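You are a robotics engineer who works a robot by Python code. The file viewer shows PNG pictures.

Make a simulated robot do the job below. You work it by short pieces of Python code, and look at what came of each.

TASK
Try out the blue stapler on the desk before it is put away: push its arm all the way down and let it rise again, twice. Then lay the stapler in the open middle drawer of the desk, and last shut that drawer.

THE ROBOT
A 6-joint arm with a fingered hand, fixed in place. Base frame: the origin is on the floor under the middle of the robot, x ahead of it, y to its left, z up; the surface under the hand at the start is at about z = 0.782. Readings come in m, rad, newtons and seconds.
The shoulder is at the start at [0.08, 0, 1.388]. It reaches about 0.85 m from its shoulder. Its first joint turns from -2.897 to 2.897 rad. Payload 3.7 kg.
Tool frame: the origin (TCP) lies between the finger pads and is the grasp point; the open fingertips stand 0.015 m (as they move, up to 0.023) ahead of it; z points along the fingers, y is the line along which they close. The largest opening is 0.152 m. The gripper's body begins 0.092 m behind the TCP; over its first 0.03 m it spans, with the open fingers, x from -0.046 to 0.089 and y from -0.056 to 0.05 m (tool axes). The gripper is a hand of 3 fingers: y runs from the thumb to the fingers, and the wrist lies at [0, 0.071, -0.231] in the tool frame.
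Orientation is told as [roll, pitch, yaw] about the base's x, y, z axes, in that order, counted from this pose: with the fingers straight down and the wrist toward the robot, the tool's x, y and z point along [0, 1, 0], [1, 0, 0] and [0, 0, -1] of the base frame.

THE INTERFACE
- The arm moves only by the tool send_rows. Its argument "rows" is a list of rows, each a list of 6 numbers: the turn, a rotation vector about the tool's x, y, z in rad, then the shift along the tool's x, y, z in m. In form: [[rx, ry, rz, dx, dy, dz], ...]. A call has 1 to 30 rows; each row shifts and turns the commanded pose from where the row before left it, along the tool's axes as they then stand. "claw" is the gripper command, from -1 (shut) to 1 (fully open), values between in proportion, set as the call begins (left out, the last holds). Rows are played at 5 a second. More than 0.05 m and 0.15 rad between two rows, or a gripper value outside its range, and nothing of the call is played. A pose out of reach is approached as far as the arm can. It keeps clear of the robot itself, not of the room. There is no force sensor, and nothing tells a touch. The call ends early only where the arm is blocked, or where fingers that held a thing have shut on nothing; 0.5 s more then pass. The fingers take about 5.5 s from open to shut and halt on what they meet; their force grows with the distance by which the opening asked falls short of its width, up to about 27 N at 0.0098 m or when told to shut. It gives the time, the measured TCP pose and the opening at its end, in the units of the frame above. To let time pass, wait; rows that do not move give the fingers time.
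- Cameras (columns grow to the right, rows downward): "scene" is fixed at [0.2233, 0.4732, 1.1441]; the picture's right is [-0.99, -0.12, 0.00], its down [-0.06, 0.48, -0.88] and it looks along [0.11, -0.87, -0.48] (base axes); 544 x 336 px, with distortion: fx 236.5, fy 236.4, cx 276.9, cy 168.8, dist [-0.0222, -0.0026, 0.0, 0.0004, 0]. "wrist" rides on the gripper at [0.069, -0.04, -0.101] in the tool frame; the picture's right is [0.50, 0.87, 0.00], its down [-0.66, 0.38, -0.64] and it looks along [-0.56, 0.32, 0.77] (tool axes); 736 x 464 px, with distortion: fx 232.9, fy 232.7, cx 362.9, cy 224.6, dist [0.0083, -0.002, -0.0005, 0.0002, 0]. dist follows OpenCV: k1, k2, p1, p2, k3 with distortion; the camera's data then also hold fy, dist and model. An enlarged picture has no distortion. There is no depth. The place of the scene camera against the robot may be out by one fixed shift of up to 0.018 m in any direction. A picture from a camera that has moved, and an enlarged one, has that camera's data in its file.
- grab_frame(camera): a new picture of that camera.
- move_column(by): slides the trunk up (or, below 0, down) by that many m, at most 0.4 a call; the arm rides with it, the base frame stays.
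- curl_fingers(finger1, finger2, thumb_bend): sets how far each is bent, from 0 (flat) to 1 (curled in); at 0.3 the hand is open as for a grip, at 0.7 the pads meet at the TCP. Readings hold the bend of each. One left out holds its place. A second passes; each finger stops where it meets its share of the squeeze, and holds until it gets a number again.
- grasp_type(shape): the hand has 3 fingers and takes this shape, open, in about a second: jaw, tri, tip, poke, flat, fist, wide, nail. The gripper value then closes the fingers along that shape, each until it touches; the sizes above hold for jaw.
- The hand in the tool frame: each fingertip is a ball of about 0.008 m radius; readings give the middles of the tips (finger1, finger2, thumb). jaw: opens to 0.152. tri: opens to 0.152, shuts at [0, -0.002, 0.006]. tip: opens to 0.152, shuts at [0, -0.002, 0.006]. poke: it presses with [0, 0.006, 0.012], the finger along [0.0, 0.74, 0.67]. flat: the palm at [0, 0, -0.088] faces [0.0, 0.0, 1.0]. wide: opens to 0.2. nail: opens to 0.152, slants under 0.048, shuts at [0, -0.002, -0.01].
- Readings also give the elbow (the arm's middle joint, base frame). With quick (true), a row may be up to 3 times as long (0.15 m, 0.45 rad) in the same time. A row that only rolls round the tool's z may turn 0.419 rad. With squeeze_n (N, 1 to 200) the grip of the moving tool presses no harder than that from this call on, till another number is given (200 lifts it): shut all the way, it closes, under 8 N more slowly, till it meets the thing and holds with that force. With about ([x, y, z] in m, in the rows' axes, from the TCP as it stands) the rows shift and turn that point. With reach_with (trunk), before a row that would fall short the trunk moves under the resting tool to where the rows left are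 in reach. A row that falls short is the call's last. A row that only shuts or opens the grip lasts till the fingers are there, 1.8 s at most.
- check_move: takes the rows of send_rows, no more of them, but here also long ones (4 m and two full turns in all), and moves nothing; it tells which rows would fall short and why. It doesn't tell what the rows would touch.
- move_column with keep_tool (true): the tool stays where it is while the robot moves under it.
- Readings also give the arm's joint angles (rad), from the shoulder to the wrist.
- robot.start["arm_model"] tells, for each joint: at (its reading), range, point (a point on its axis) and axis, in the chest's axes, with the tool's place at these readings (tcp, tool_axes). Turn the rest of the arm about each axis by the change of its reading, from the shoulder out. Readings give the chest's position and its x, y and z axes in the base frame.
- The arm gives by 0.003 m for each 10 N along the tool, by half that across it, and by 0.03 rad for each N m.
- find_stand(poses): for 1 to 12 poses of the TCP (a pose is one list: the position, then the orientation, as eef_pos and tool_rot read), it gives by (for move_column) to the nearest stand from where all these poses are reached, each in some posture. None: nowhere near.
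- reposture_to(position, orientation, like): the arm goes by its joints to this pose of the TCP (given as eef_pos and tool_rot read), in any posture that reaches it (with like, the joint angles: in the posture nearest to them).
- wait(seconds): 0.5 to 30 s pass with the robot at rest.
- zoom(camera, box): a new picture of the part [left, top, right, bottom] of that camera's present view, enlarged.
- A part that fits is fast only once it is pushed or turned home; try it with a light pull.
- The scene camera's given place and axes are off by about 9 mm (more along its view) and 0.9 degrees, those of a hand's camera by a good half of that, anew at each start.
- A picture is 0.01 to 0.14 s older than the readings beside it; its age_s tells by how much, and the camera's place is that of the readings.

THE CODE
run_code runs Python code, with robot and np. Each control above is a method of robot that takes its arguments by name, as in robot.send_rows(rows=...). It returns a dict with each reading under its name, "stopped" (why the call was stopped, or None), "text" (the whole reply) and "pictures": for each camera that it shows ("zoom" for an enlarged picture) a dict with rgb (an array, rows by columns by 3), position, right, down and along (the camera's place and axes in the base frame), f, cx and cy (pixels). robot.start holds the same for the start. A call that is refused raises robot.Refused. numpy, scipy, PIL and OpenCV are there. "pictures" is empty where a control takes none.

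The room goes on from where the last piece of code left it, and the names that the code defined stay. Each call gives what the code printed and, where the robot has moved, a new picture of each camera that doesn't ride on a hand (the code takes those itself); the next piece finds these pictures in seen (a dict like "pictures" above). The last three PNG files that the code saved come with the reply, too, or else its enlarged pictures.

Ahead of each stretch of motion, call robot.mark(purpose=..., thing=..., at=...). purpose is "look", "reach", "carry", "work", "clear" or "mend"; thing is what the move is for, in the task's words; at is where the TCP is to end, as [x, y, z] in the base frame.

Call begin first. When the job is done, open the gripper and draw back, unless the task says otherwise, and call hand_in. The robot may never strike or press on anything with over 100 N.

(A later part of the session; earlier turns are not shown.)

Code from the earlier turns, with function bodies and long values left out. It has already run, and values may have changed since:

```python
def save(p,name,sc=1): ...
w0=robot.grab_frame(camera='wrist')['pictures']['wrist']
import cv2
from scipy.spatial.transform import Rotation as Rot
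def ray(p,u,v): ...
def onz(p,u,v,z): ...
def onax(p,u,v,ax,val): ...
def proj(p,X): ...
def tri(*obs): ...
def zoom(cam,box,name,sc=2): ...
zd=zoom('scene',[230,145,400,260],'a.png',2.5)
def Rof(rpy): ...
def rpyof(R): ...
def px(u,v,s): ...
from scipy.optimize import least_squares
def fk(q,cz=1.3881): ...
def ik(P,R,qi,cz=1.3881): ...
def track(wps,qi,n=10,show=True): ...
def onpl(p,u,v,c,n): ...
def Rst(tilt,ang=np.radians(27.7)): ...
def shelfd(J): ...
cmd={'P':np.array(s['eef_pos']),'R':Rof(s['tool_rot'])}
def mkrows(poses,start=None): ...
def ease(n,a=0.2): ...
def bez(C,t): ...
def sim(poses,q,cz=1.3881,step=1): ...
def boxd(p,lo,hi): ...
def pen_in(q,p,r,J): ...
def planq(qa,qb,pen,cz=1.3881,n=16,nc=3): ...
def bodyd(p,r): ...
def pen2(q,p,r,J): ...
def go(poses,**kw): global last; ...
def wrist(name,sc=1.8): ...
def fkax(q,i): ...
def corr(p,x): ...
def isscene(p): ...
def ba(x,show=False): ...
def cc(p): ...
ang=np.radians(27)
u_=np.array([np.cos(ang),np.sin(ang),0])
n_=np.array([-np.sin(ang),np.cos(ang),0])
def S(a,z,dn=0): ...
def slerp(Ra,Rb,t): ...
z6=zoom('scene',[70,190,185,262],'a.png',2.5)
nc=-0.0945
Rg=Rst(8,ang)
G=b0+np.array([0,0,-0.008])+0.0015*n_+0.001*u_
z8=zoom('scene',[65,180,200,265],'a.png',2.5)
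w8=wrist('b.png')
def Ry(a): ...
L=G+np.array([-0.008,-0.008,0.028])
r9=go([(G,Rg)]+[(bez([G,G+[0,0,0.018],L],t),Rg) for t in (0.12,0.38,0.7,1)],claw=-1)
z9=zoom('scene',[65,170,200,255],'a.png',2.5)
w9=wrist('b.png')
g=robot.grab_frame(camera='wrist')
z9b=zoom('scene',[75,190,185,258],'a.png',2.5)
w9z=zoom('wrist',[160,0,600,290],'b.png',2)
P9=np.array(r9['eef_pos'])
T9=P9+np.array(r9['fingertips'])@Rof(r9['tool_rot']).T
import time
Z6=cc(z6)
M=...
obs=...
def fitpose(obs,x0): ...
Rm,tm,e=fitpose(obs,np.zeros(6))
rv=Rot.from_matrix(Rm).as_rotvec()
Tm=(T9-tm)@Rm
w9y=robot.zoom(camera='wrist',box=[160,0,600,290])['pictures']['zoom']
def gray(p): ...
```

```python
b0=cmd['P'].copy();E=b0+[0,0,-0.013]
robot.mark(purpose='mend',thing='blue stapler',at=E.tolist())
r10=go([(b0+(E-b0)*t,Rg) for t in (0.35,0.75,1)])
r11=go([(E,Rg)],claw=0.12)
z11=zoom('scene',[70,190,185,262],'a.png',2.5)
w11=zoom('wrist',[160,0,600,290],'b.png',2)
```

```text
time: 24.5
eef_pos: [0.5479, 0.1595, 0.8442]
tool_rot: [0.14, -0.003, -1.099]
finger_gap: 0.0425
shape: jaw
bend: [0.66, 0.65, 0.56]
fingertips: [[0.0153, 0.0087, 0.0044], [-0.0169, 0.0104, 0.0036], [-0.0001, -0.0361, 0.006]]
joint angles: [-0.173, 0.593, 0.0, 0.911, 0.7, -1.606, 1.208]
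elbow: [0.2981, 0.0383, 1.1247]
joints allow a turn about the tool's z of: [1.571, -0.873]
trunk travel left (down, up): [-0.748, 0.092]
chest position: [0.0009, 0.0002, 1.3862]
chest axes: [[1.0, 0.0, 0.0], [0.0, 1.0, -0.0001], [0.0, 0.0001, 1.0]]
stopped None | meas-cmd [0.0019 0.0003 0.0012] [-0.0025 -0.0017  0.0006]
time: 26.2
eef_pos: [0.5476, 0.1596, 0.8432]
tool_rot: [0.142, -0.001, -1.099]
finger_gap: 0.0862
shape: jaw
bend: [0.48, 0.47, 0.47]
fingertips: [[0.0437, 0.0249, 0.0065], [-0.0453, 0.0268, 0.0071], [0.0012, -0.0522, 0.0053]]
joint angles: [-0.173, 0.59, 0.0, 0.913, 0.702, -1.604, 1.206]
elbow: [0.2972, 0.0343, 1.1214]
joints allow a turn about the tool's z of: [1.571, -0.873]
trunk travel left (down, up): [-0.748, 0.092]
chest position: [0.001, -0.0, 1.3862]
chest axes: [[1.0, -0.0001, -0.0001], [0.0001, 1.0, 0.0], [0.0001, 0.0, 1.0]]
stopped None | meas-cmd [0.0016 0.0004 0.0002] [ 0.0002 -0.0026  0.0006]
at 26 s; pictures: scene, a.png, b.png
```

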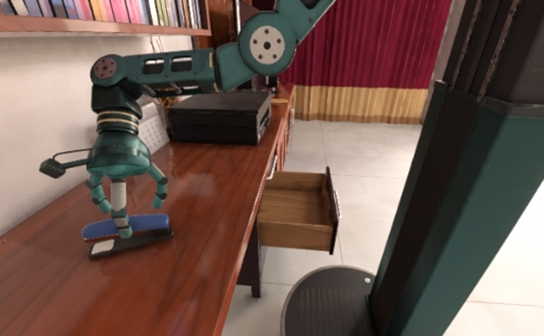

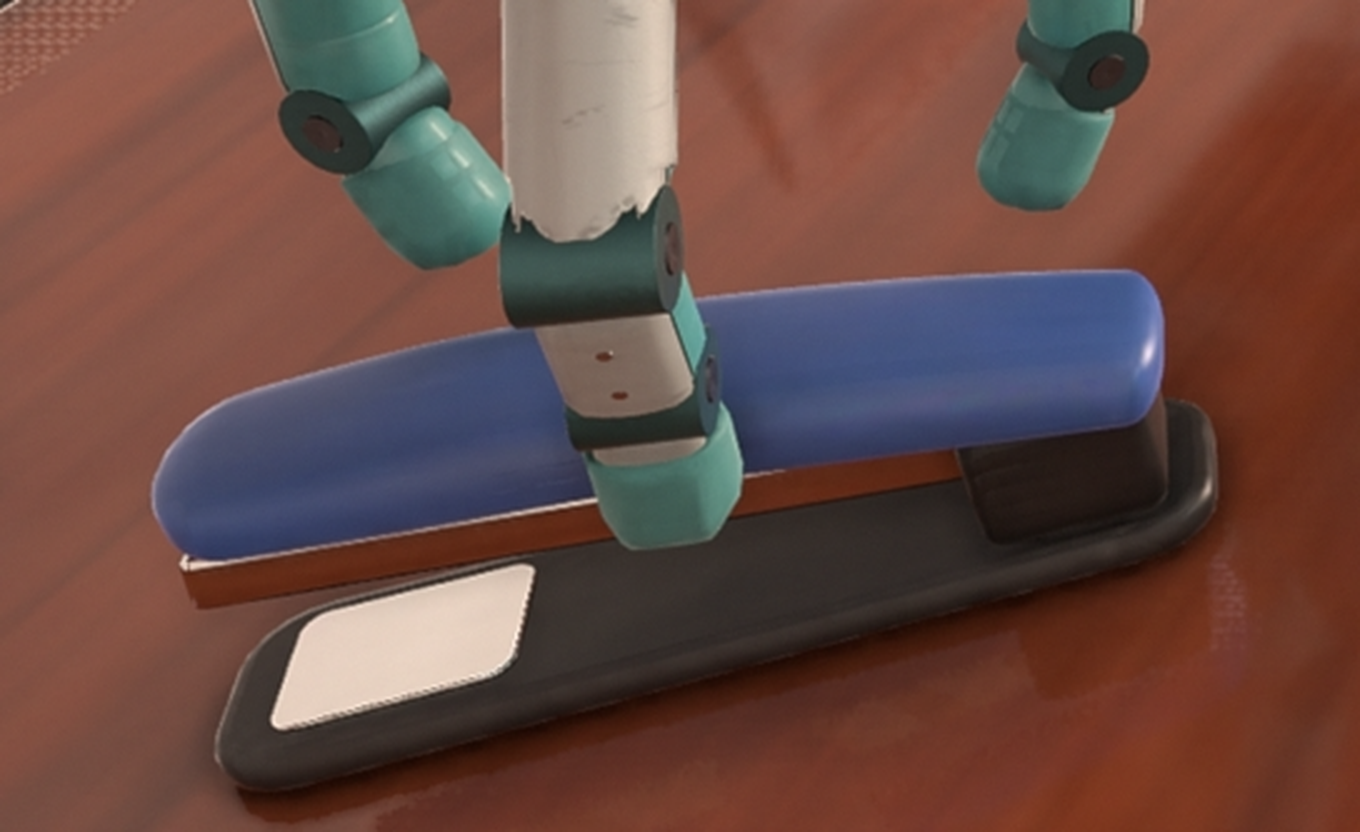

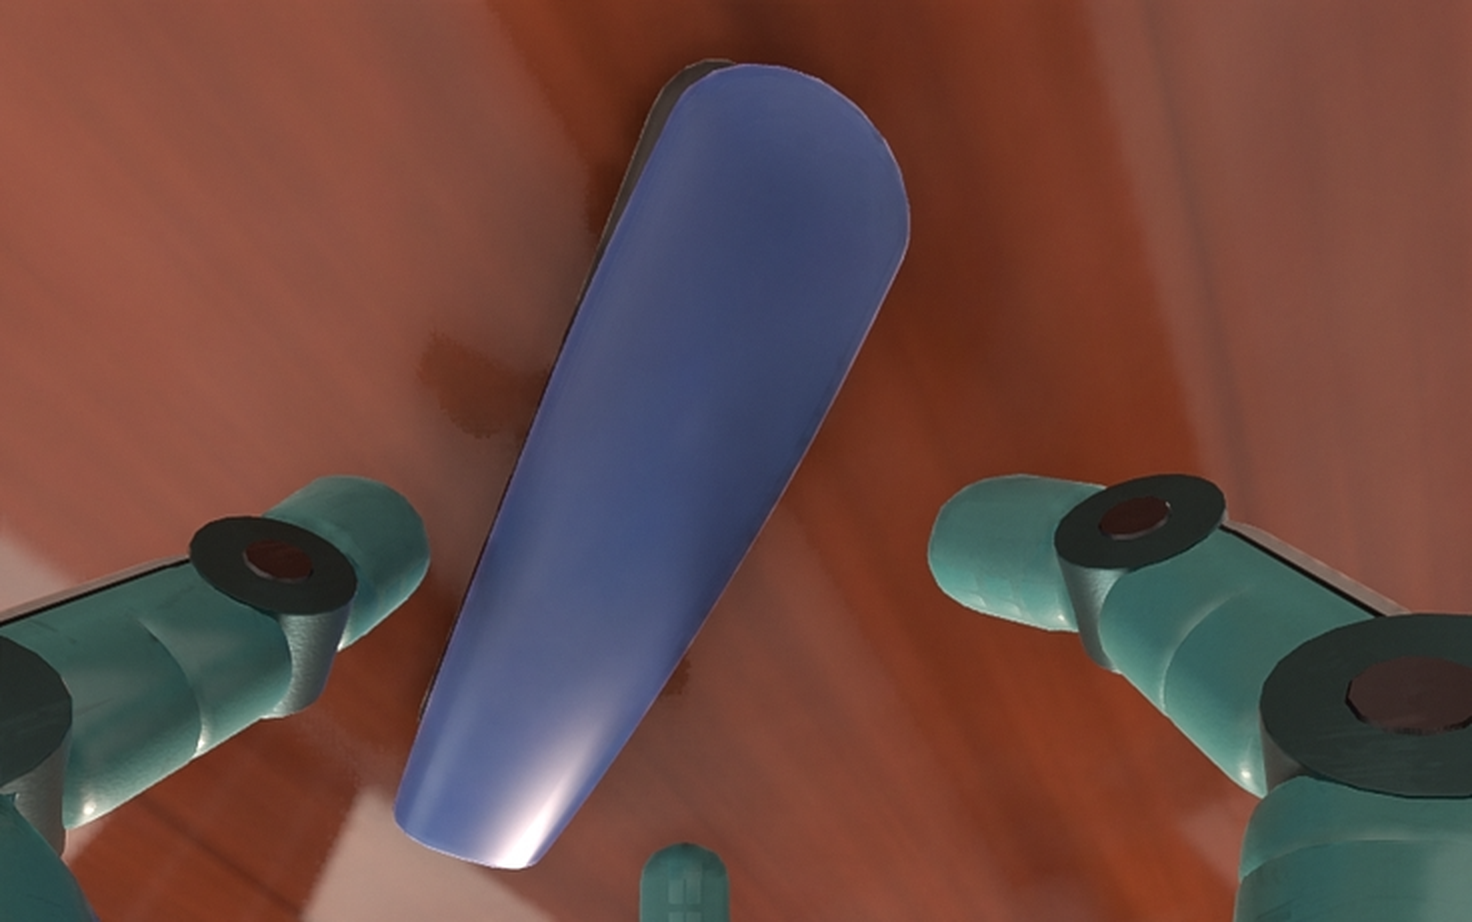

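```python
Z=cc(z11)
N=dict(a1=onz(Z,*px(274,726,2.5),.794),a2=onz(Z,*px(506,668,2.5),.794),a3=onz(Z,*px(531,567,2.5),.794),a4=onz(Z,*px(310,618,2.5),.794),mag=onz(Z,*px(199,607,2.5),M['mag'][2]),b1=onz(Z,*px(993,542,2.5),.7925),b2=onz(Z,*px(1162,503,2.5),.7925))
A=np.array([M[k][:2] for k in N]);B=np.array([N[k][:2] for k in N])
Ac,Bc=A-A.mean(0),B-B.mean(0);da=np.arctan2((Ac[:,0]*Bc[:,1]-Ac[:,1]*Bc[:,0]).sum(),(Ac*Bc).sum())
R2=Rot.from_rotvec([0,0,da]).as_matrix();t2=np.r_[B.mean(0),0]-R2@np.r_[A.mean(0),0]
def S2(a,z,dn=0): return R2@S(a,z,dn)+t2
print(np.degrees(da),S2(0.574,0.82)-S(0.574,0.82))
for u,v,zz in [(397,815,.817),(500,505,.829),(600,255,.832),(540,860,.817),(700,630,.827),(905,250,.833)]:
    X=R2.T@(onz(cc(w11),*px(u,v,2),zz)-t2);print((u,v),round(X@u_,4),round(X@n_-nc,4))
Rg2=Rst(8,ang+da)
G2=S2(0.571,0.8205,-0.0075)-np.array([0.0015,0.0005,0])
b0=cmd['P'].copy();print(b0,G2)
robot.mark(purpose='mend',thing='blue stapler',at=G2.tolist())
r12=go([(bez([b0,np.r_[G2[:2],0.836],G2],t),slerp(Rg,Rg2,t)) for t in (0.2,0.5,0.8,1)])
P_=np.array(r12['eef_pos']);T_=(P_+np.array(r12['fingertips'])@Rof(r12['tool_rot']).T-t2)@R2
print(np.c_[T_@u_,T_@n_-nc,T_[:,2]])
z12=zoom('scene',[70,190,185,262],'a.png',2.5)
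w12=zoom('wrist',[160,0,600,320],'b.png',2)
```

```text
2.3127193733177354 [-0.0112  0.0014  0.    ]
(397, 815) 0.502 0.016
(500, 505) 0.5819 0.0197
(600, 255) 0.6202 0.0195
(540, 860) 0.5018 -0.0178
(700, 630) 0.5754 -0.0203
(905, 250) 0.6396 -0.0164
[0.546  0.1592 0.843 ] [0.5426 0.1692 0.8205]
time: 27.4
eef_pos: [0.545, 0.1705, 0.8207]
tool_rot: [0.141, -0.002, -1.062]
finger_gap: 0.0853
shape: jaw
bend: [0.48, 0.47, 0.47]
fingertips: [[0.0437, 0.0249, 0.0065], [-0.0453, 0.0268, 0.0071], [-0.0007, -0.0518, 0.0052]]
joint angles: [-0.195, 0.63, 0.0, 0.754, 0.7, -1.522, 1.121]
elbow: [0.3036, 0.0409, 1.1347]
joints allow a turn about the tool's z of: [1.571, -0.349]
trunk travel left (down, up): [-0.748, 0.092]
chest position: [0.0011, -0.0, 1.3862]
chest axes: [[1.0, 0.0, -0.0002], [0.0, 1.0, 0.0], [0.0002, 0.0, 1.0]]
stopped None | meas-cmd [0.0024 0.0013 0.0002] [-0.0011 -0.0022 -0.0028]
[[ 0.6162 -0.0323  0.8205]
 [ 0.5282 -0.034   0.8074]
 [ 0.5723  0.0445  0.8153]]
at 27 s; pictures: scene, a.png, b.png
```

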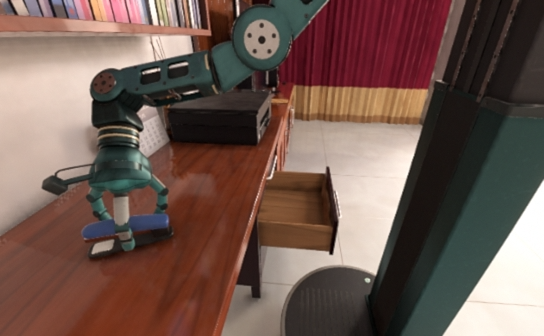

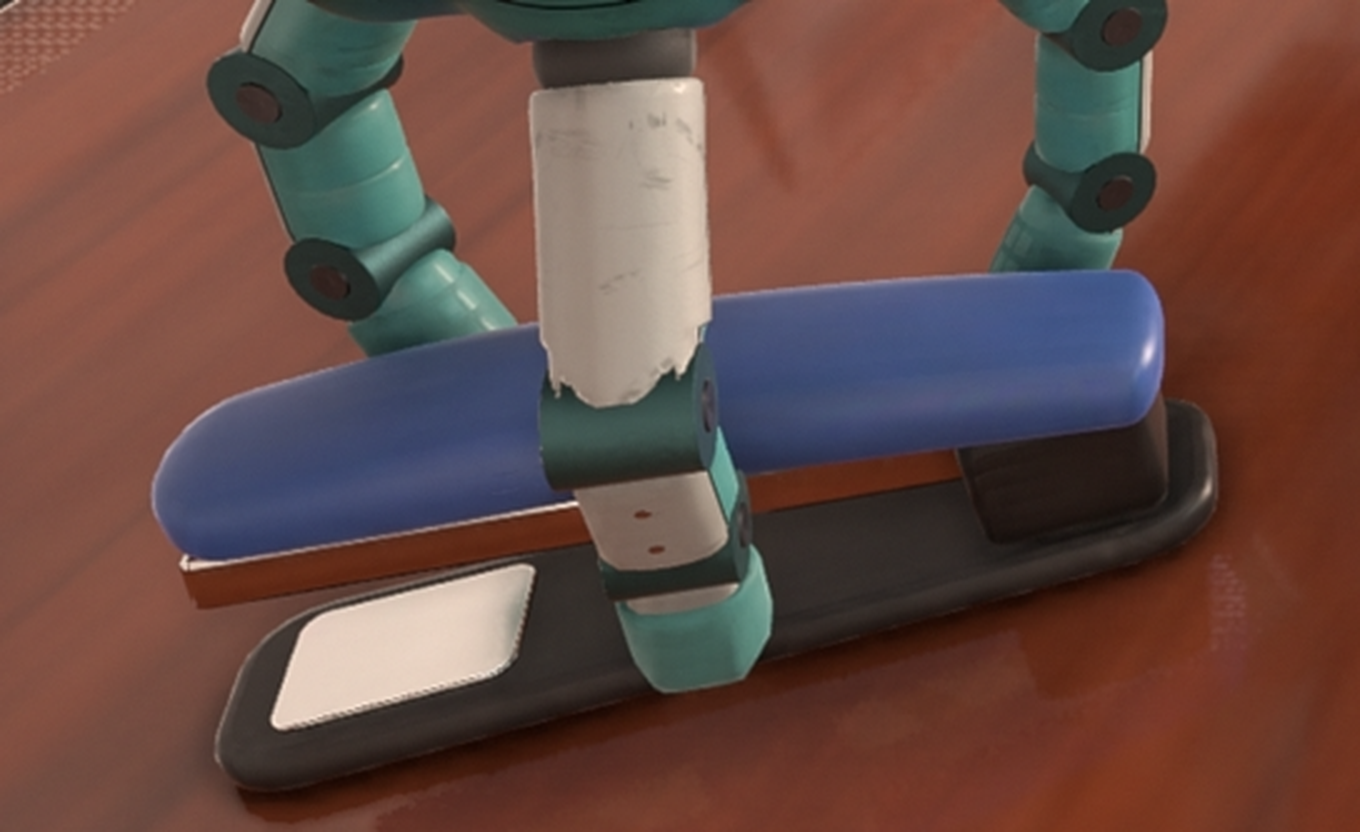

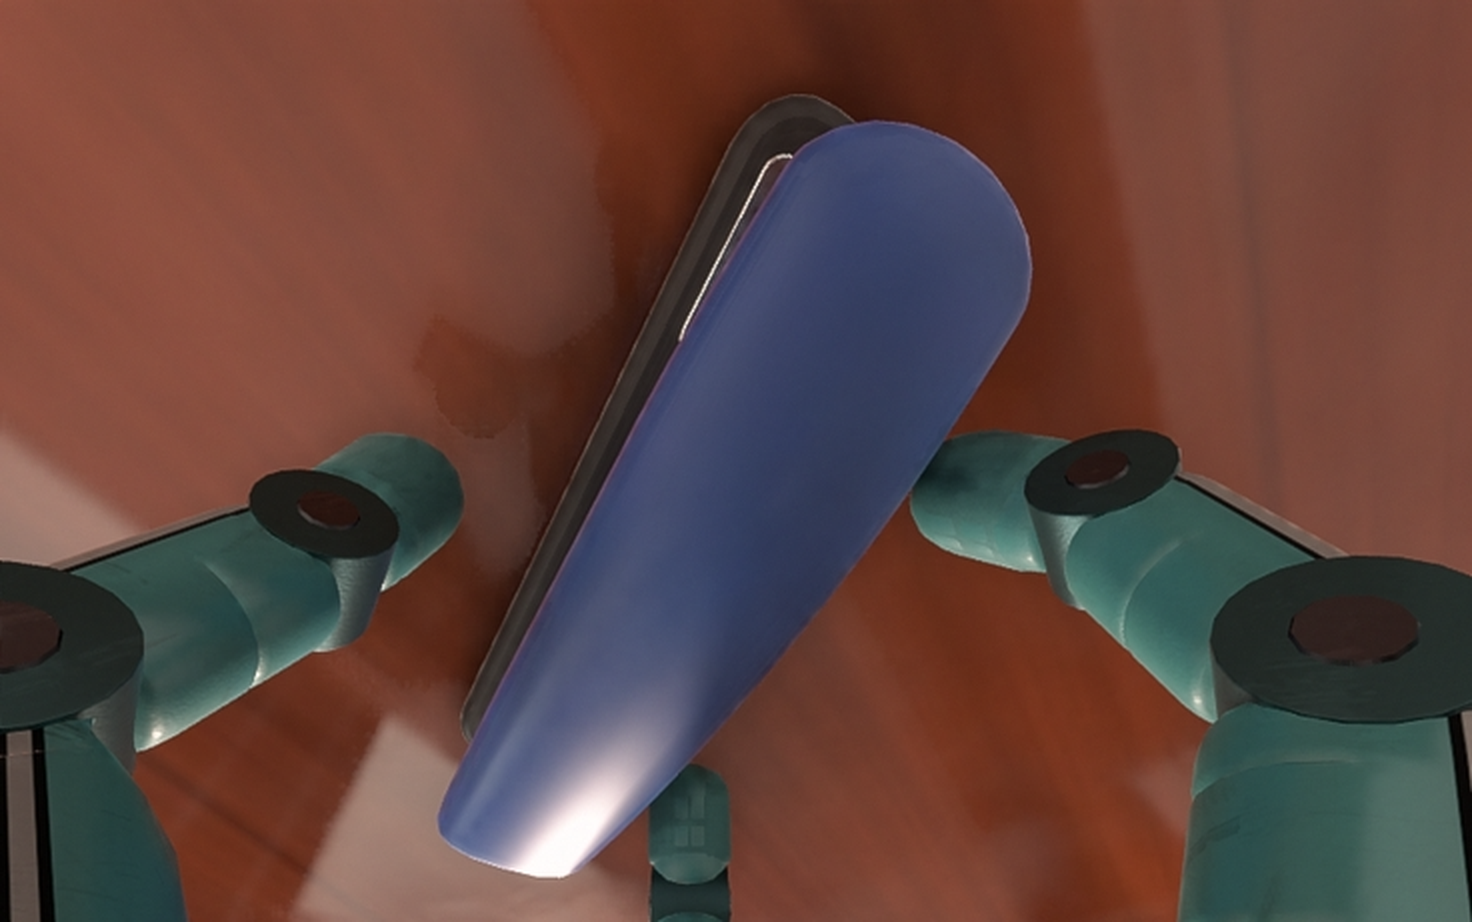

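```python
r13=go([(G2,Rg2)]*3,claw=-1,squeeze_n=16)
P_=np.array(r13['eef_pos']);T_=(P_+np.array(r13['fingertips'])@Rof(r13['tool_rot']).T-t2)@R2
print(np.c_[T_@u_,T_@n_-nc,T_[:,2]])
z13=zoom('scene',[70,190,185,262],'a.png',2.5)
w13=zoom('wrist',[160,0,600,320],'b.png',2)
```

```text
time: 31.8
eef_pos: [0.5454, 0.1683, 0.8194]
tool_rot: [0.141, -0.002, -1.062]
finger_gap: 0.0254
shape: jaw
bend: [0.71, 0.71, 0.57]
fingertips: [[0.0055, 0.0031, 0.0044], [-0.0062, 0.0038, 0.0045], [-0.0003, -0.0313, 0.0059]]
joint angles: [-0.195, 0.628, 0.0, 0.754, 0.7, -1.52, 1.121]
elbow: [0.3051, 0.0469, 1.1306]
joints allow a turn about the tool's z of: [1.571, -0.349]
trunk travel left (down, up): [-0.748, 0.092]
chest position: [0.0013, 0.0002, 1.3862]
chest axes: [[1.0, 0.0, -0.0003], [0.0, 1.0, -0.0001], [0.0003, 0.0001, 1.0]]
stopped None | meas-cmd [ 0.0028 -0.0009 -0.0011] [-0.0011 -0.0022 -0.0028]
[[ 0.5774 -0.0125  0.8158]
 [ 0.5659 -0.0132  0.8141]
 [ 0.572   0.0219  0.8135]]
at 32 s; pictures: scene, a.png, b.png
```

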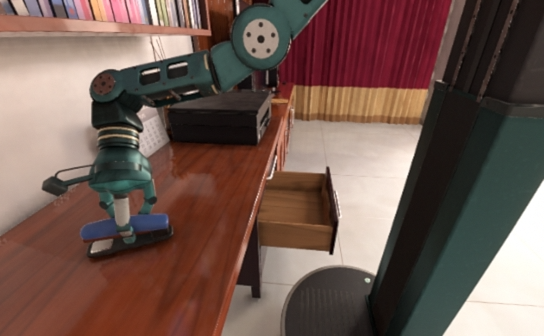

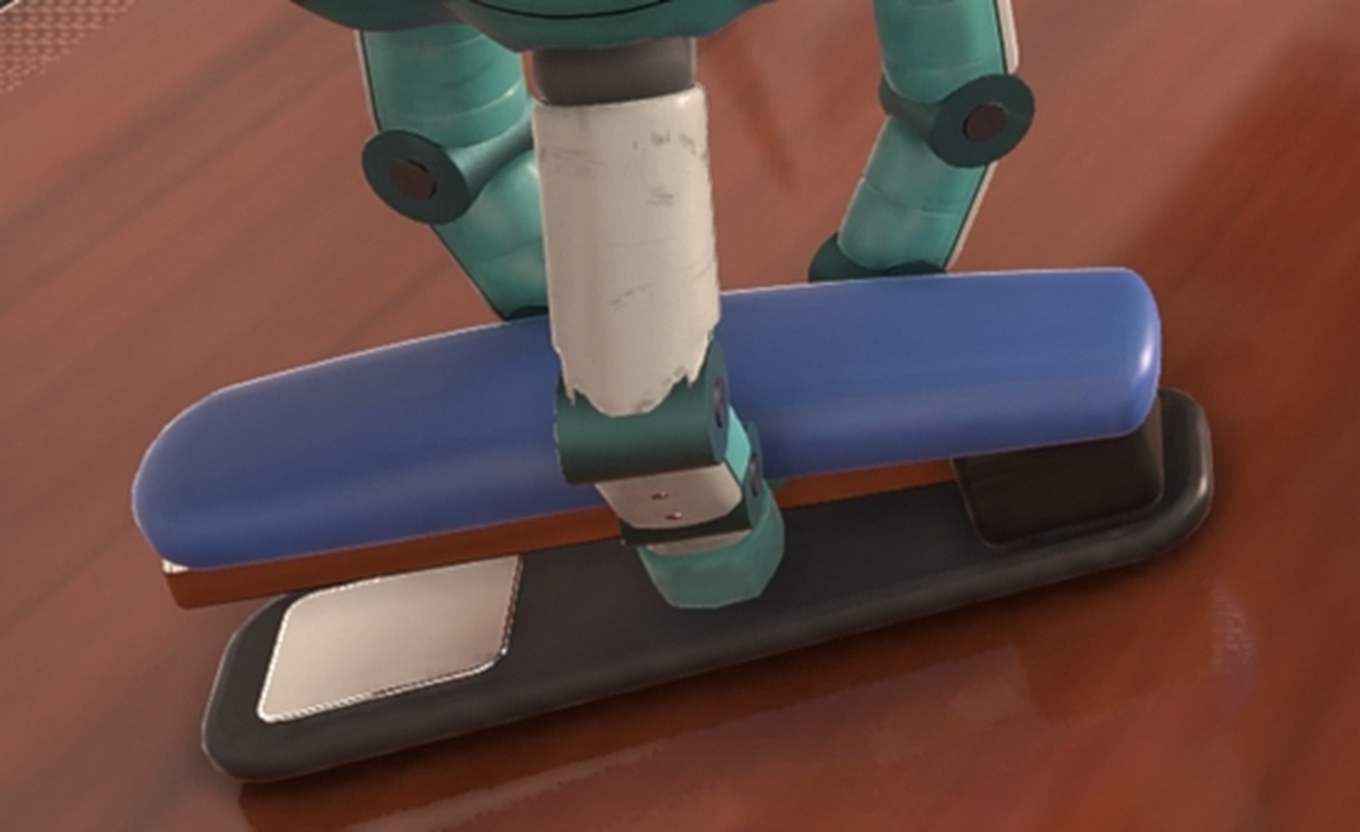

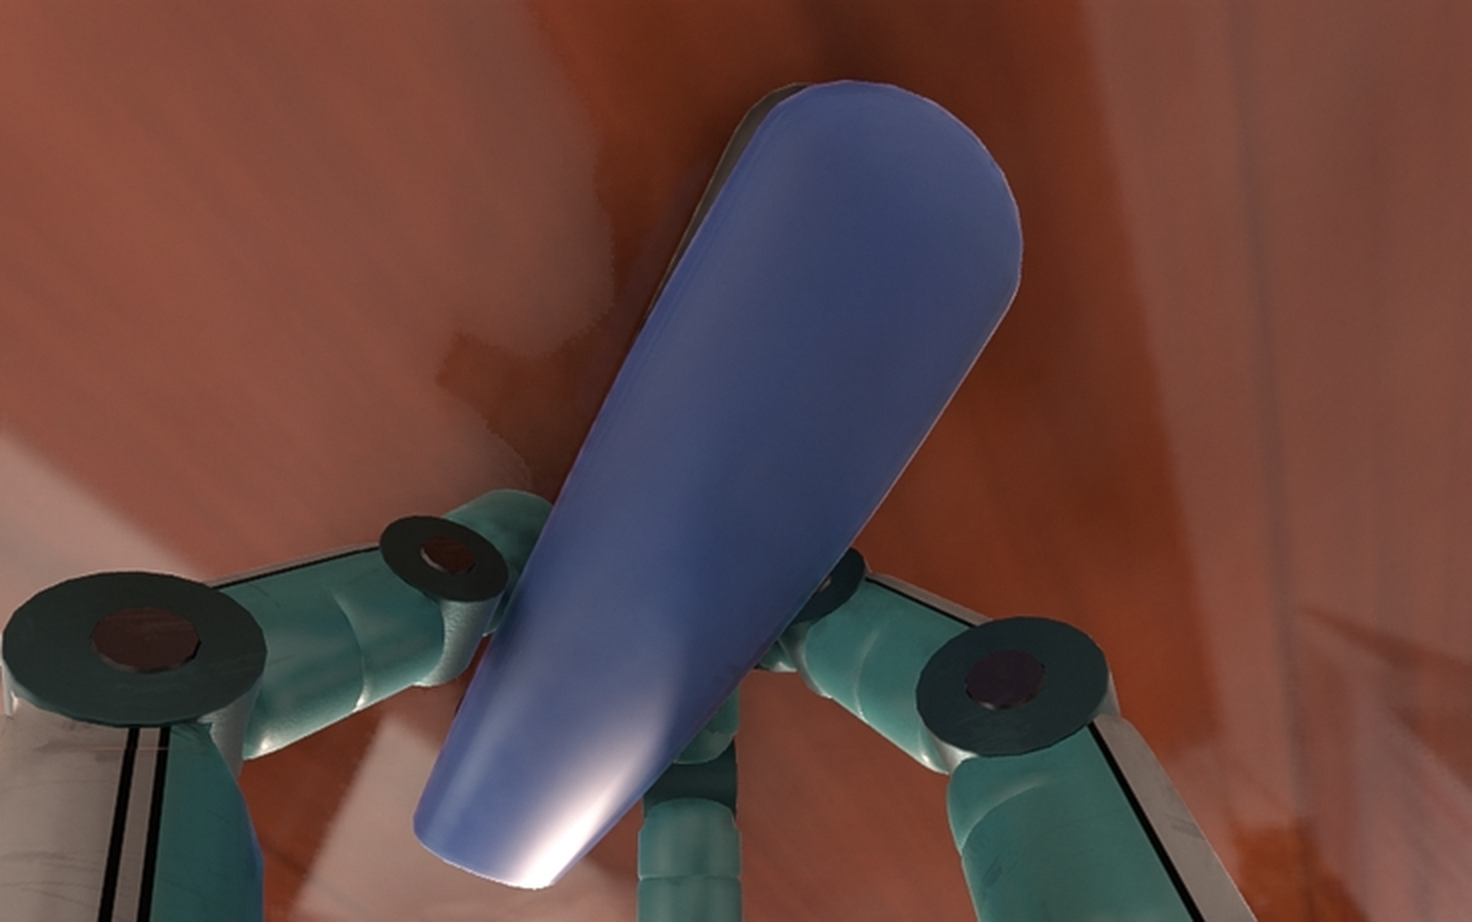

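```python
robot.mark(purpose='carry',thing='blue stapler',at=[0.215,-0.45,0.405])
L=G2+np.array([-0.022,-0.028,0.042])
r14=go([(bez([G2,G2+[0,0,0.032],L],t),Rst(8,ang+da-np.radians(5)*t*t)) for t in ease(7,0.3)])
z14=zoom('scene',[75,160,205,240],'a.png',2.5)
w14=zoom('wrist',[160,0,600,320],'b.png',2)
```

```text
time: 33.7
eef_pos: [0.5208, 0.1427, 0.8621]
tool_rot: [0.14, -0.005, -1.144]
finger_gap: 0.0254
shape: jaw
bend: [0.71, 0.71, 0.57]
fingertips: [[0.0055, 0.0031, 0.0044], [-0.0062, 0.0038, 0.0045], [-0.0003, -0.0313, 0.0059]]
joint angles: [-0.147, 0.456, 0.0, 1.229, 0.712, -1.731, 1.339]
elbow: [0.2586, 0.0239, 1.0993]
joints allow a turn about the tool's z of: [1.571, -0.698]
trunk travel left (down, up): [-0.748, 0.092]
chest position: [0.0014, 0.0002, 1.3862]
chest axes: [[1.0, 0.0, -0.0004], [0.0, 1.0, -0.0001], [0.0004, 0.0001, 1.0]]
stopped None | meas-cmd [ 0.0002  0.0015 -0.0004] [-0.0044 -0.0024  0.0025]
at 34 s; pictures: scene, a.png, b.png
```

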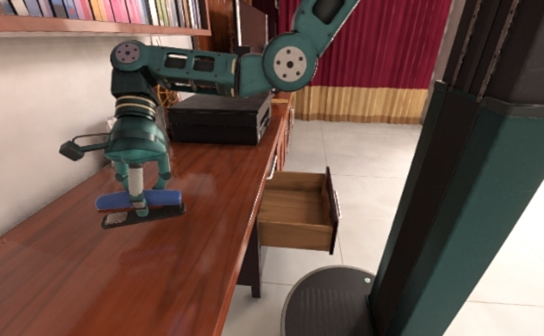

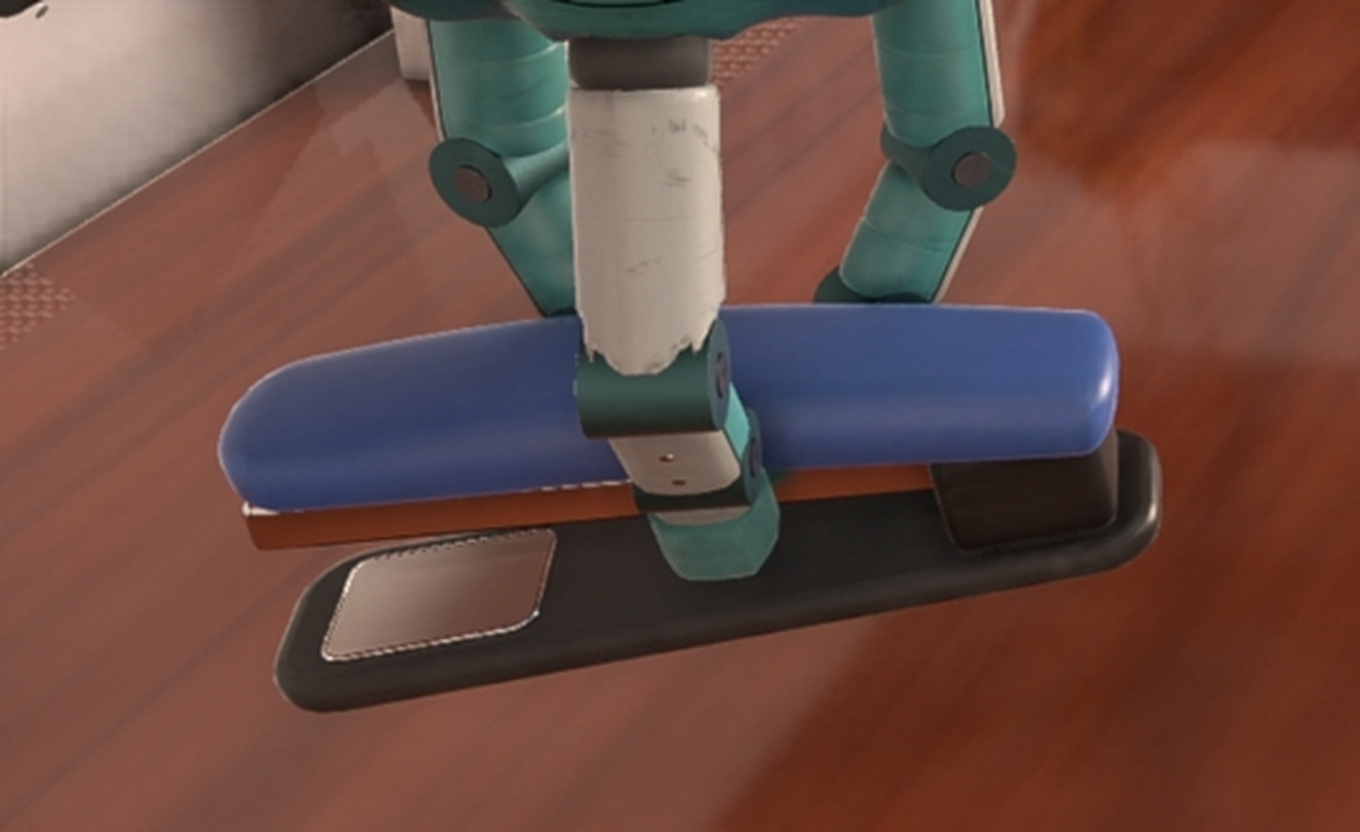

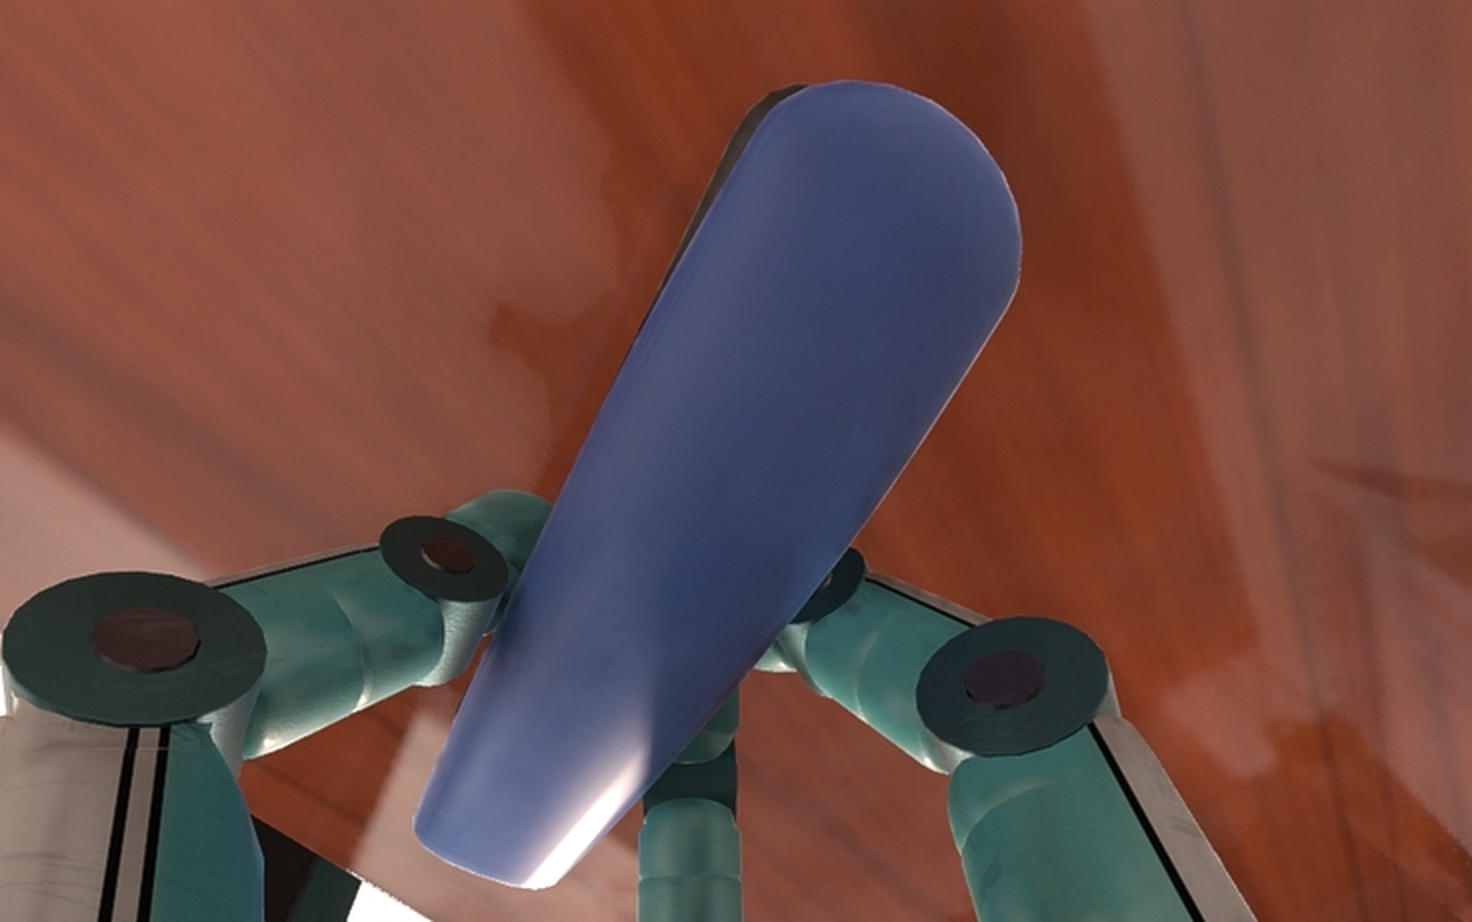

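```python
obs=[('a1',z13,262,718,2.5),('a2',z13,499,657,2.5),('a4',z13,297,603,2.5),('mag',z13,181,608,2.5),('b1',z13,988,540,2.5),('b2',z13,1157,502,2.5),('b3',z13,948,458,2.5)]
P13=np.array(r13['eef_pos']);R13=Rof(r13['tool_rot']);P14=np.array(r14['eef_pos']);R14=Rof(r14['tool_rot'])
# outline points seen by the wrist camera, taken from the picture before the grip
for k,(u,v,zz) in dict(bc=(785,97,.786),nose=(955,143,.835),rear=(497,870,.824)).items():
    M[k]=R2.T@(onz(cc(w12),*px(u,v,2),zz)-t2)
wo=[('bc',790,86),('nose',935,103),('rear',472,876)]
Ra,ta,e=fitpose(obs+[(k,w13,u,v,2) for k,u,v in wo],np.zeros(6));rv=Rot.from_matrix(R2.T@Ra).as_rotvec();print(e,np.degrees([rv@u_,rv@n_,rv[2]]))
corners=np.array([S(al,0.781,dn) for al in (0.498,0.65) for dn in (-0.019,0.019)])
print(corners@Ra.T+ta)
obs=[('a1',z14,326,657,2.5),('a2',z14,532,620,2.5),('a3',z14,553,532,2.5),('a4',z14,360,563,2.5),('mag',z14,259,548,2.5),('b1',z14,957,545,2.5),('b2',z14,1110,522,2.5),('b3',z14,930,464,2.5)]
Rb,tb,e=fitpose(obs+[(k,w14,u,v,2) for k,u,v in wo],np.zeros(6));print(e);print(corners@Rb.T+tb)
ct=((corners@Ra.T+ta-P13)@R13+(corners@Rb.T+tb-P14)@R14)/2
Rts=slerp(R13.T@Ra,R14.T@Rb,0.5)   # stapler in tool
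RD=Rot.from_rotvec([0,0,np.radians(-117)]).as_matrix()@Rts.T
print(np.degrees(rpyof(RD)),ct@RD.T)
D=np.array([0.205,-0.445,0.835])
RL=cmd['R'];L=cmd['P']
poses=[(bez([L,[0.42,0.0,0.875],[0.25,-0.2,0.865],D],t),slerp(RL,RD,t)) for t in ease(24,0.25)]
qD=sim(poses,np.array(r14['joint angles']),step=2)
camp=np.array([[0.089,-0.056,-0.11]])
print([round(min(boxd(c,[0.39,-0.72,0.7],[0.77,-0.335,0.92]) for c in p+np.r_[ct,camp]@r.T),3) for p,r in poses])
print([round(min(boxd(c,[0.33,-0.73,0.7],[0.87,0.8,0.781]) for c in p+ct@r.T),3) for p,r in poses])
rows=mkrows(poses);print(np.linalg.norm(np.array(rows)[:,:3],axis=1).max(),np.linalg.norm(np.array(rows)[:,3:],axis=1).max())
print(robot.check_move(rows=rows)['text'])
sim([(np.array([0.205,-0.445,0.398]),RD)],qD,cz=0.987)
```

```text
0.00114193043241919 [-6.1146 -0.6495 -0.2858]
[[0.4859 0.1244 0.7857]
 [0.4676 0.1575 0.7817]
 [0.6188 0.1982 0.7875]
 [0.6005 0.2313 0.7835]]
0.00046562450203280203
[[0.4607 0.1002 0.8273]
 [0.445  0.1346 0.8233]
 [0.599  0.1634 0.8286]
 [0.5833 0.1978 0.8247]]
[  7.4641   5.8362 179.9938] [[-0.008   0.0732 -0.0345]
 [ 0.03    0.0732 -0.0345]
 [-0.008  -0.0788 -0.0345]
 [ 0.03   -0.0788 -0.0345]]
0 [0.518 0.137 0.863] [  8.   0. -67.] [-0.13  0.44  1.26  0.72 -1.73  1.36] e 0.0 elb [0.25 0.02 1.09] wr [0.516 0.059 1.091] shelf 0.084
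2 [0.504 0.117 0.864] [  8.   0. -72.] [-0.09  0.36  1.39  0.73 -1.74  1.43] e 0.0 elb [0.23 0.01 1.08] wr [0.494 0.039 1.092] shelf 0.101
4 [0.477 0.081 0.866] [  9.   1. -81.] [-0.01  0.23  1.59  0.74 -1.74  1.53] e 0.0 elb [0.19 0.   1.06] wr [0.454 0.003 1.093] shelf 0.136
6 [0.439 0.03  0.868] [  9.   1. -93.] [ 0.14  0.08  1.79  0.74 -1.73  1.6 ] e 0.0 elb [ 0.14 -0.01  1.05] wr [ 0.399 -0.044  1.094] shelf 0.188
8 [ 0.4   -0.025  0.868] [   9.    2. -105.] [ 0.33 -0.04  1.93  0.75 -1.73  1.62] e 0.0 elb [ 0.1  -0.01  1.05] wr [ 0.344 -0.091  1.093] shelf 0.239
10 [ 0.361 -0.083  0.866] [   9.    3. -117.] [ 0.58 -0.12  2.    0.77 -1.74  1.59] e 0.0 elb [0.07 0.   1.05] wr [ 0.291 -0.138  1.09 ] shelf 0.281
12 [ 0.323 -0.144  0.863] [   9.    3. -129.] [ 0.86 -0.14  2.    0.79 -1.78  1.54] e 0.0 elb [0.07 0.01 1.05] wr [ 0.242 -0.187  1.086] shelf 0.321
14 [ 0.288 -0.209  0.859] [   9.    4. -141.] [ 1.11 -0.1   1.94  0.81 -1.8   1.5 ] e 0.0 elb [ 0.08 -0.    1.05] wr [ 0.198 -0.236  1.081] shelf 0.358
16 [ 0.256 -0.277  0.853] [   9.    5. -153.] [ 1.3   0.    1.8   0.81 -1.77  1.5 ] e 0.0 elb [ 0.09 -0.03  1.05] wr [ 0.161 -0.287  1.074] shelf 0.391
18 [ 0.23  -0.348  0.846] [   8.    5. -165.] [ 1.42  0.14  1.61  0.81 -1.67  1.52] e 0.0 elb [ 0.09 -0.08  1.05] wr [ 0.133 -0.341  1.067] shelf 0.417
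20 [ 0.213 -0.405  0.84 ] [   8.    6. -174.] [ 1.47  0.26  1.41  0.8  -1.55  1.55] e 0.0 elb [ 0.09 -0.12  1.07] wr [ 0.118 -0.384  1.06 ] shelf 0.433
22 [ 0.206 -0.438  0.836] [   8.    6. -179.] [ 1.49  0.34  1.27  0.79 -1.46  1.56] e 0.0 elb [ 0.09 -0.15  1.08] wr [ 0.112 -0.41   1.056] shelf 0.439
23 [ 0.205 -0.445  0.835] [  7.   6. 180.] [ 1.5   0.36  1.24  0.79 -1.44  1.56] e 0.0 elb [ 0.09 -0.15  1.08] wr [ 0.111 -0.415  1.055] shelf 0.441
[np.float64(0.433), np.float64(0.427), np.float64(0.419), np.float64(0.408), np.float64(0.394), np.float64(0.376), np.float64(0.35), np.float64(0.315), np.float64(0.28), np.float64(0.244), np.float64(0.207), np.float64(0.171), np.float64(0.134), np.float64(0.102), np.float64(0.083), np.float64(0.066), np.float64(0.071), np.float64(0.091), np.float64(0.111), np.float64(0.123), np.float64(0.133), np.float64(0.14), np.float64(0.145), np.float64(0.147)]
[np.float64(0.044), np.float64(0.044), np.float64(0.045), np.float64(0.046), np.float64(0.047), np.float64(0.047), np.float64(0.048), np.float64(0.048), np.float64(0.048), np.float64(0.048), np.float64(0.051), np.float64(0.05), np.float64(0.049), np.float64(0.047), np.float64(0.045), np.float64(0.042), np.float64(0.04), np.float64(0.047), np.float64(0.06), np.float64(0.072), np.float64(0.082), np.float64(0.089), np.float64(0.094), np.float64(0.097)]
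0.10416276393383882 0.0383238498365267
every row is in reach
fingertips at the last pose, as now bent (base frame): [[0.203, -0.45, 0.832], [0.202, -0.439, 0.829], [0.238, -0.445, 0.833]]
0 [ 0.205 -0.445  0.398] [  7.   6. 180.] [ 1.5   0.39  1.07  0.81 -1.34  1.45] e 0.0 elb [ 0.09 -0.16  0.68] wr [ 0.111 -0.415  0.618] shelf 0.671
at 34 s; pictures: scene
```

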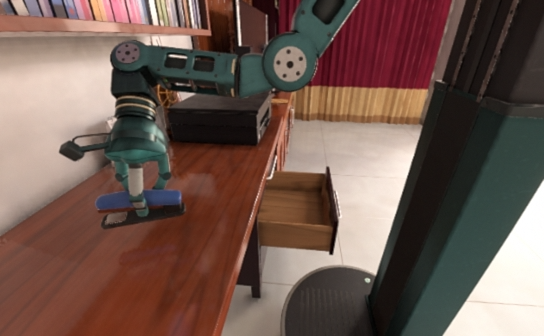

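```python
D=np.array([0.22,-0.445,0.83])
poses=[(bez([L,[0.445,-0.01,0.875],[0.245,-0.2,0.865],D],t),slerp(RL,RD,t)) for t in ease(24,0.25)]
print(min(min(boxd(c,[0.39,-0.72,0.7],[0.77,-0.335,0.92]) for c in p+np.r_[ct,camp]@r.T) for p,r in poses))
robot.mark(purpose='carry',thing='blue stapler',at=[0.22,-0.445,0.40])
r15=go(poses)
w15=wrist('a.png',2)
```

```text
0.05855705428750327
time: 38.8
eef_pos: [0.2201, -0.4445, 0.8303]
tool_rot: [0.13, 0.099, 3.139]
finger_gap: 0.0254
shape: jaw
bend: [0.71, 0.71, 0.57]
fingertips: [[0.0055, 0.0031, 0.0044], [-0.0062, 0.0038, 0.0045], [-0.0003, -0.0313, 0.0059]]
joint angles: [1.457, 0.365, 0.0, 1.225, 0.785, -1.401, 1.583]
elbow: [0.0968, -0.155, 1.0848]
joints allow a turn about the tool's z of: [1.047, -4.887]
trunk travel left (down, up): [-0.748, 0.092]
chest position: [0.0003, -0.0011, 1.3873]
chest axes: [[1.0, 0.0, -0.0002], [0.0, 1.0, 0.0005], [0.0002, -0.0005, 1.0]]
stopped None | meas-cmd [0.0001 0.0005 0.0003] [ 0.0003  0.0029 -0.0025]
at 39 s; pictures: scene, a.png
```

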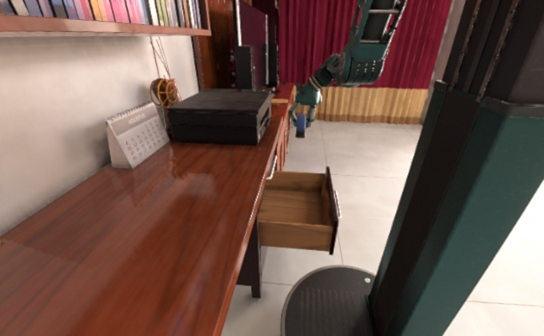

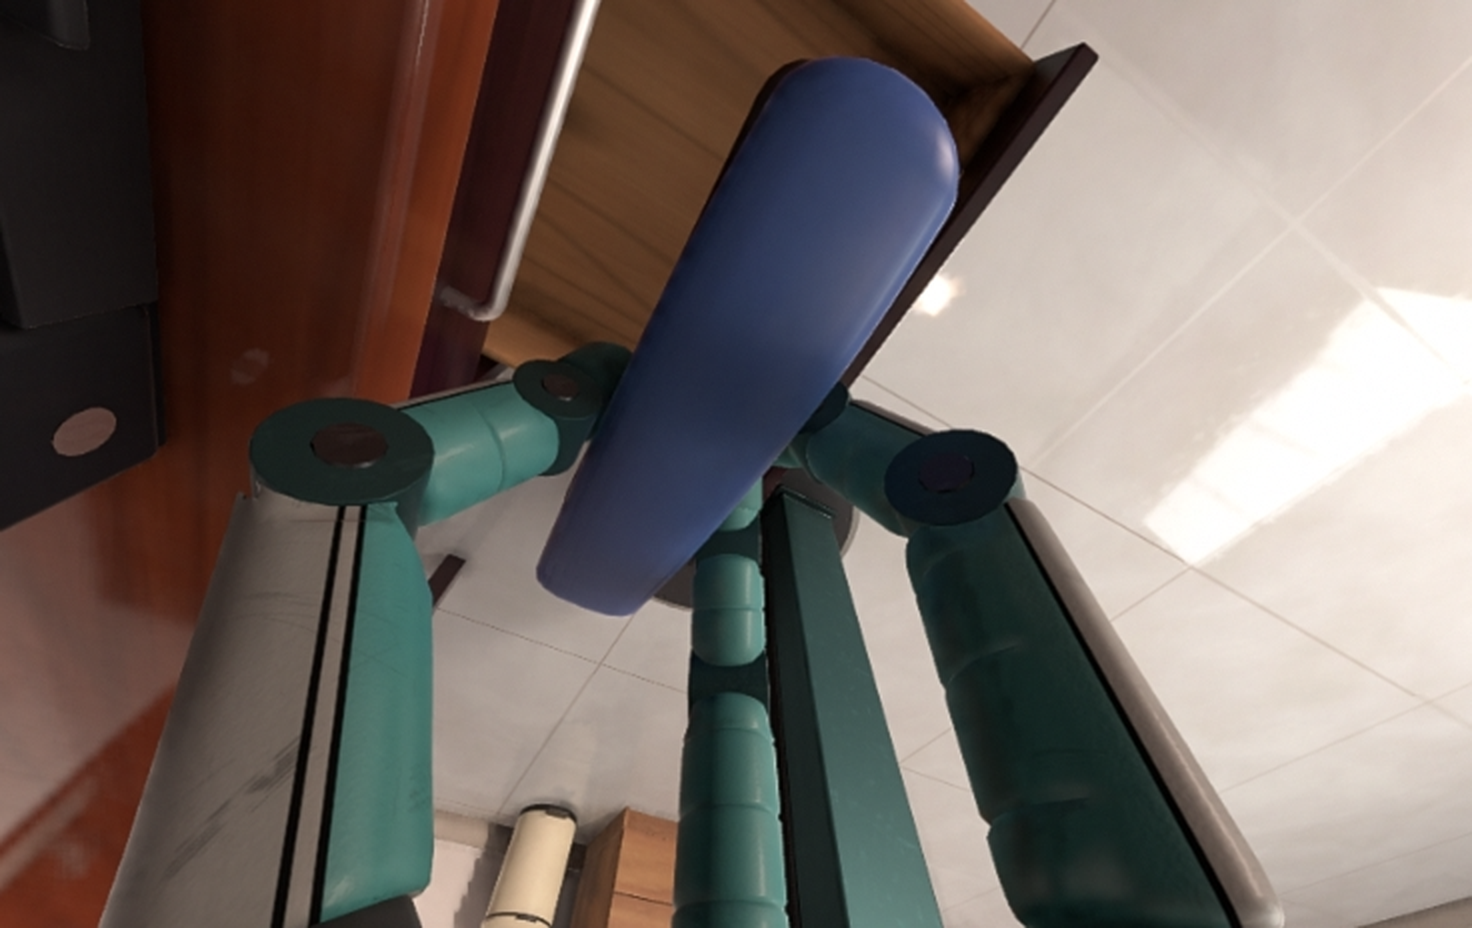

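```python
def T3(*o): return tri(*[(cc(p),*px(u,v,k)) for p,u,v,k in o])
print('dfo',T3((zd,778,156,2.5),(w0,267,158,1.6),(w15,1099,57,2)))
print('dfi',T3((zd,758,156,2.5),(w0,278,163,1.6),(w15,1083,42,2)))
print('floor',T3((zd,722,342,2.5),(w0,347,140,1.6),(w15,958,97,2)),T3((zd,722,342,2.5),(w15,958,97,2)))
print('side',T3((zd,748,206,2.5),(w0,301,155,1.6),(w15,1034,61,2)))
print('upper handle',T3((zd,355,238,2.5),(w15,492,310,2)))
print('desk edge',onz(cc(w15),*px(498,0,2),.77),onz(cc(w15),*px(410,395,2),.77))
z15=zoom('scene',[260,70,370,150],'a.png',2.5)
w15z=zoom('wrist',[440,0,560,76],'b.png',2)
zd2=zoom('scene',[270,160,350,210],'c.png',2.5)
P15=np.array(r15['eef_pos']);R15=Rof(r15['tool_rot'])
print((proj(cc(z15),P15+ct@R15.T)+.5)*2.5)
```

```text
dfo (array([ 0.0691, -0.6779,  0.5261]), [0.0009, 0.0019, 0.0012])
dfi (array([ 0.0838, -0.6778,  0.5255]), [0.0012, 0.003, 0.0022])
floor (array([ 0.0966, -0.663 ,  0.3637]), [0.001, 0.0029, 0.0038]) (array([ 0.0957, -0.6609,  0.3657]), [0.0022, 0.0022])
side (array([ 0.0896, -0.6711,  0.4841]), [0.0011, 0.0013, 0.0023])
upper handle (array([ 0.3494, -0.3526,  0.6284]), [0.0015, 0.0015])
desk edge [ 0.3253 -0.5024  0.77  ] [ 0.3243 -0.3699  0.77  ]
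[[580.9648 727.4519]
 [477.9535 723.204 ]
 [582.8722 594.8785]
 [493.0271 591.6472]]
at 39 s; pictures: a.png, b.png, c.png
```

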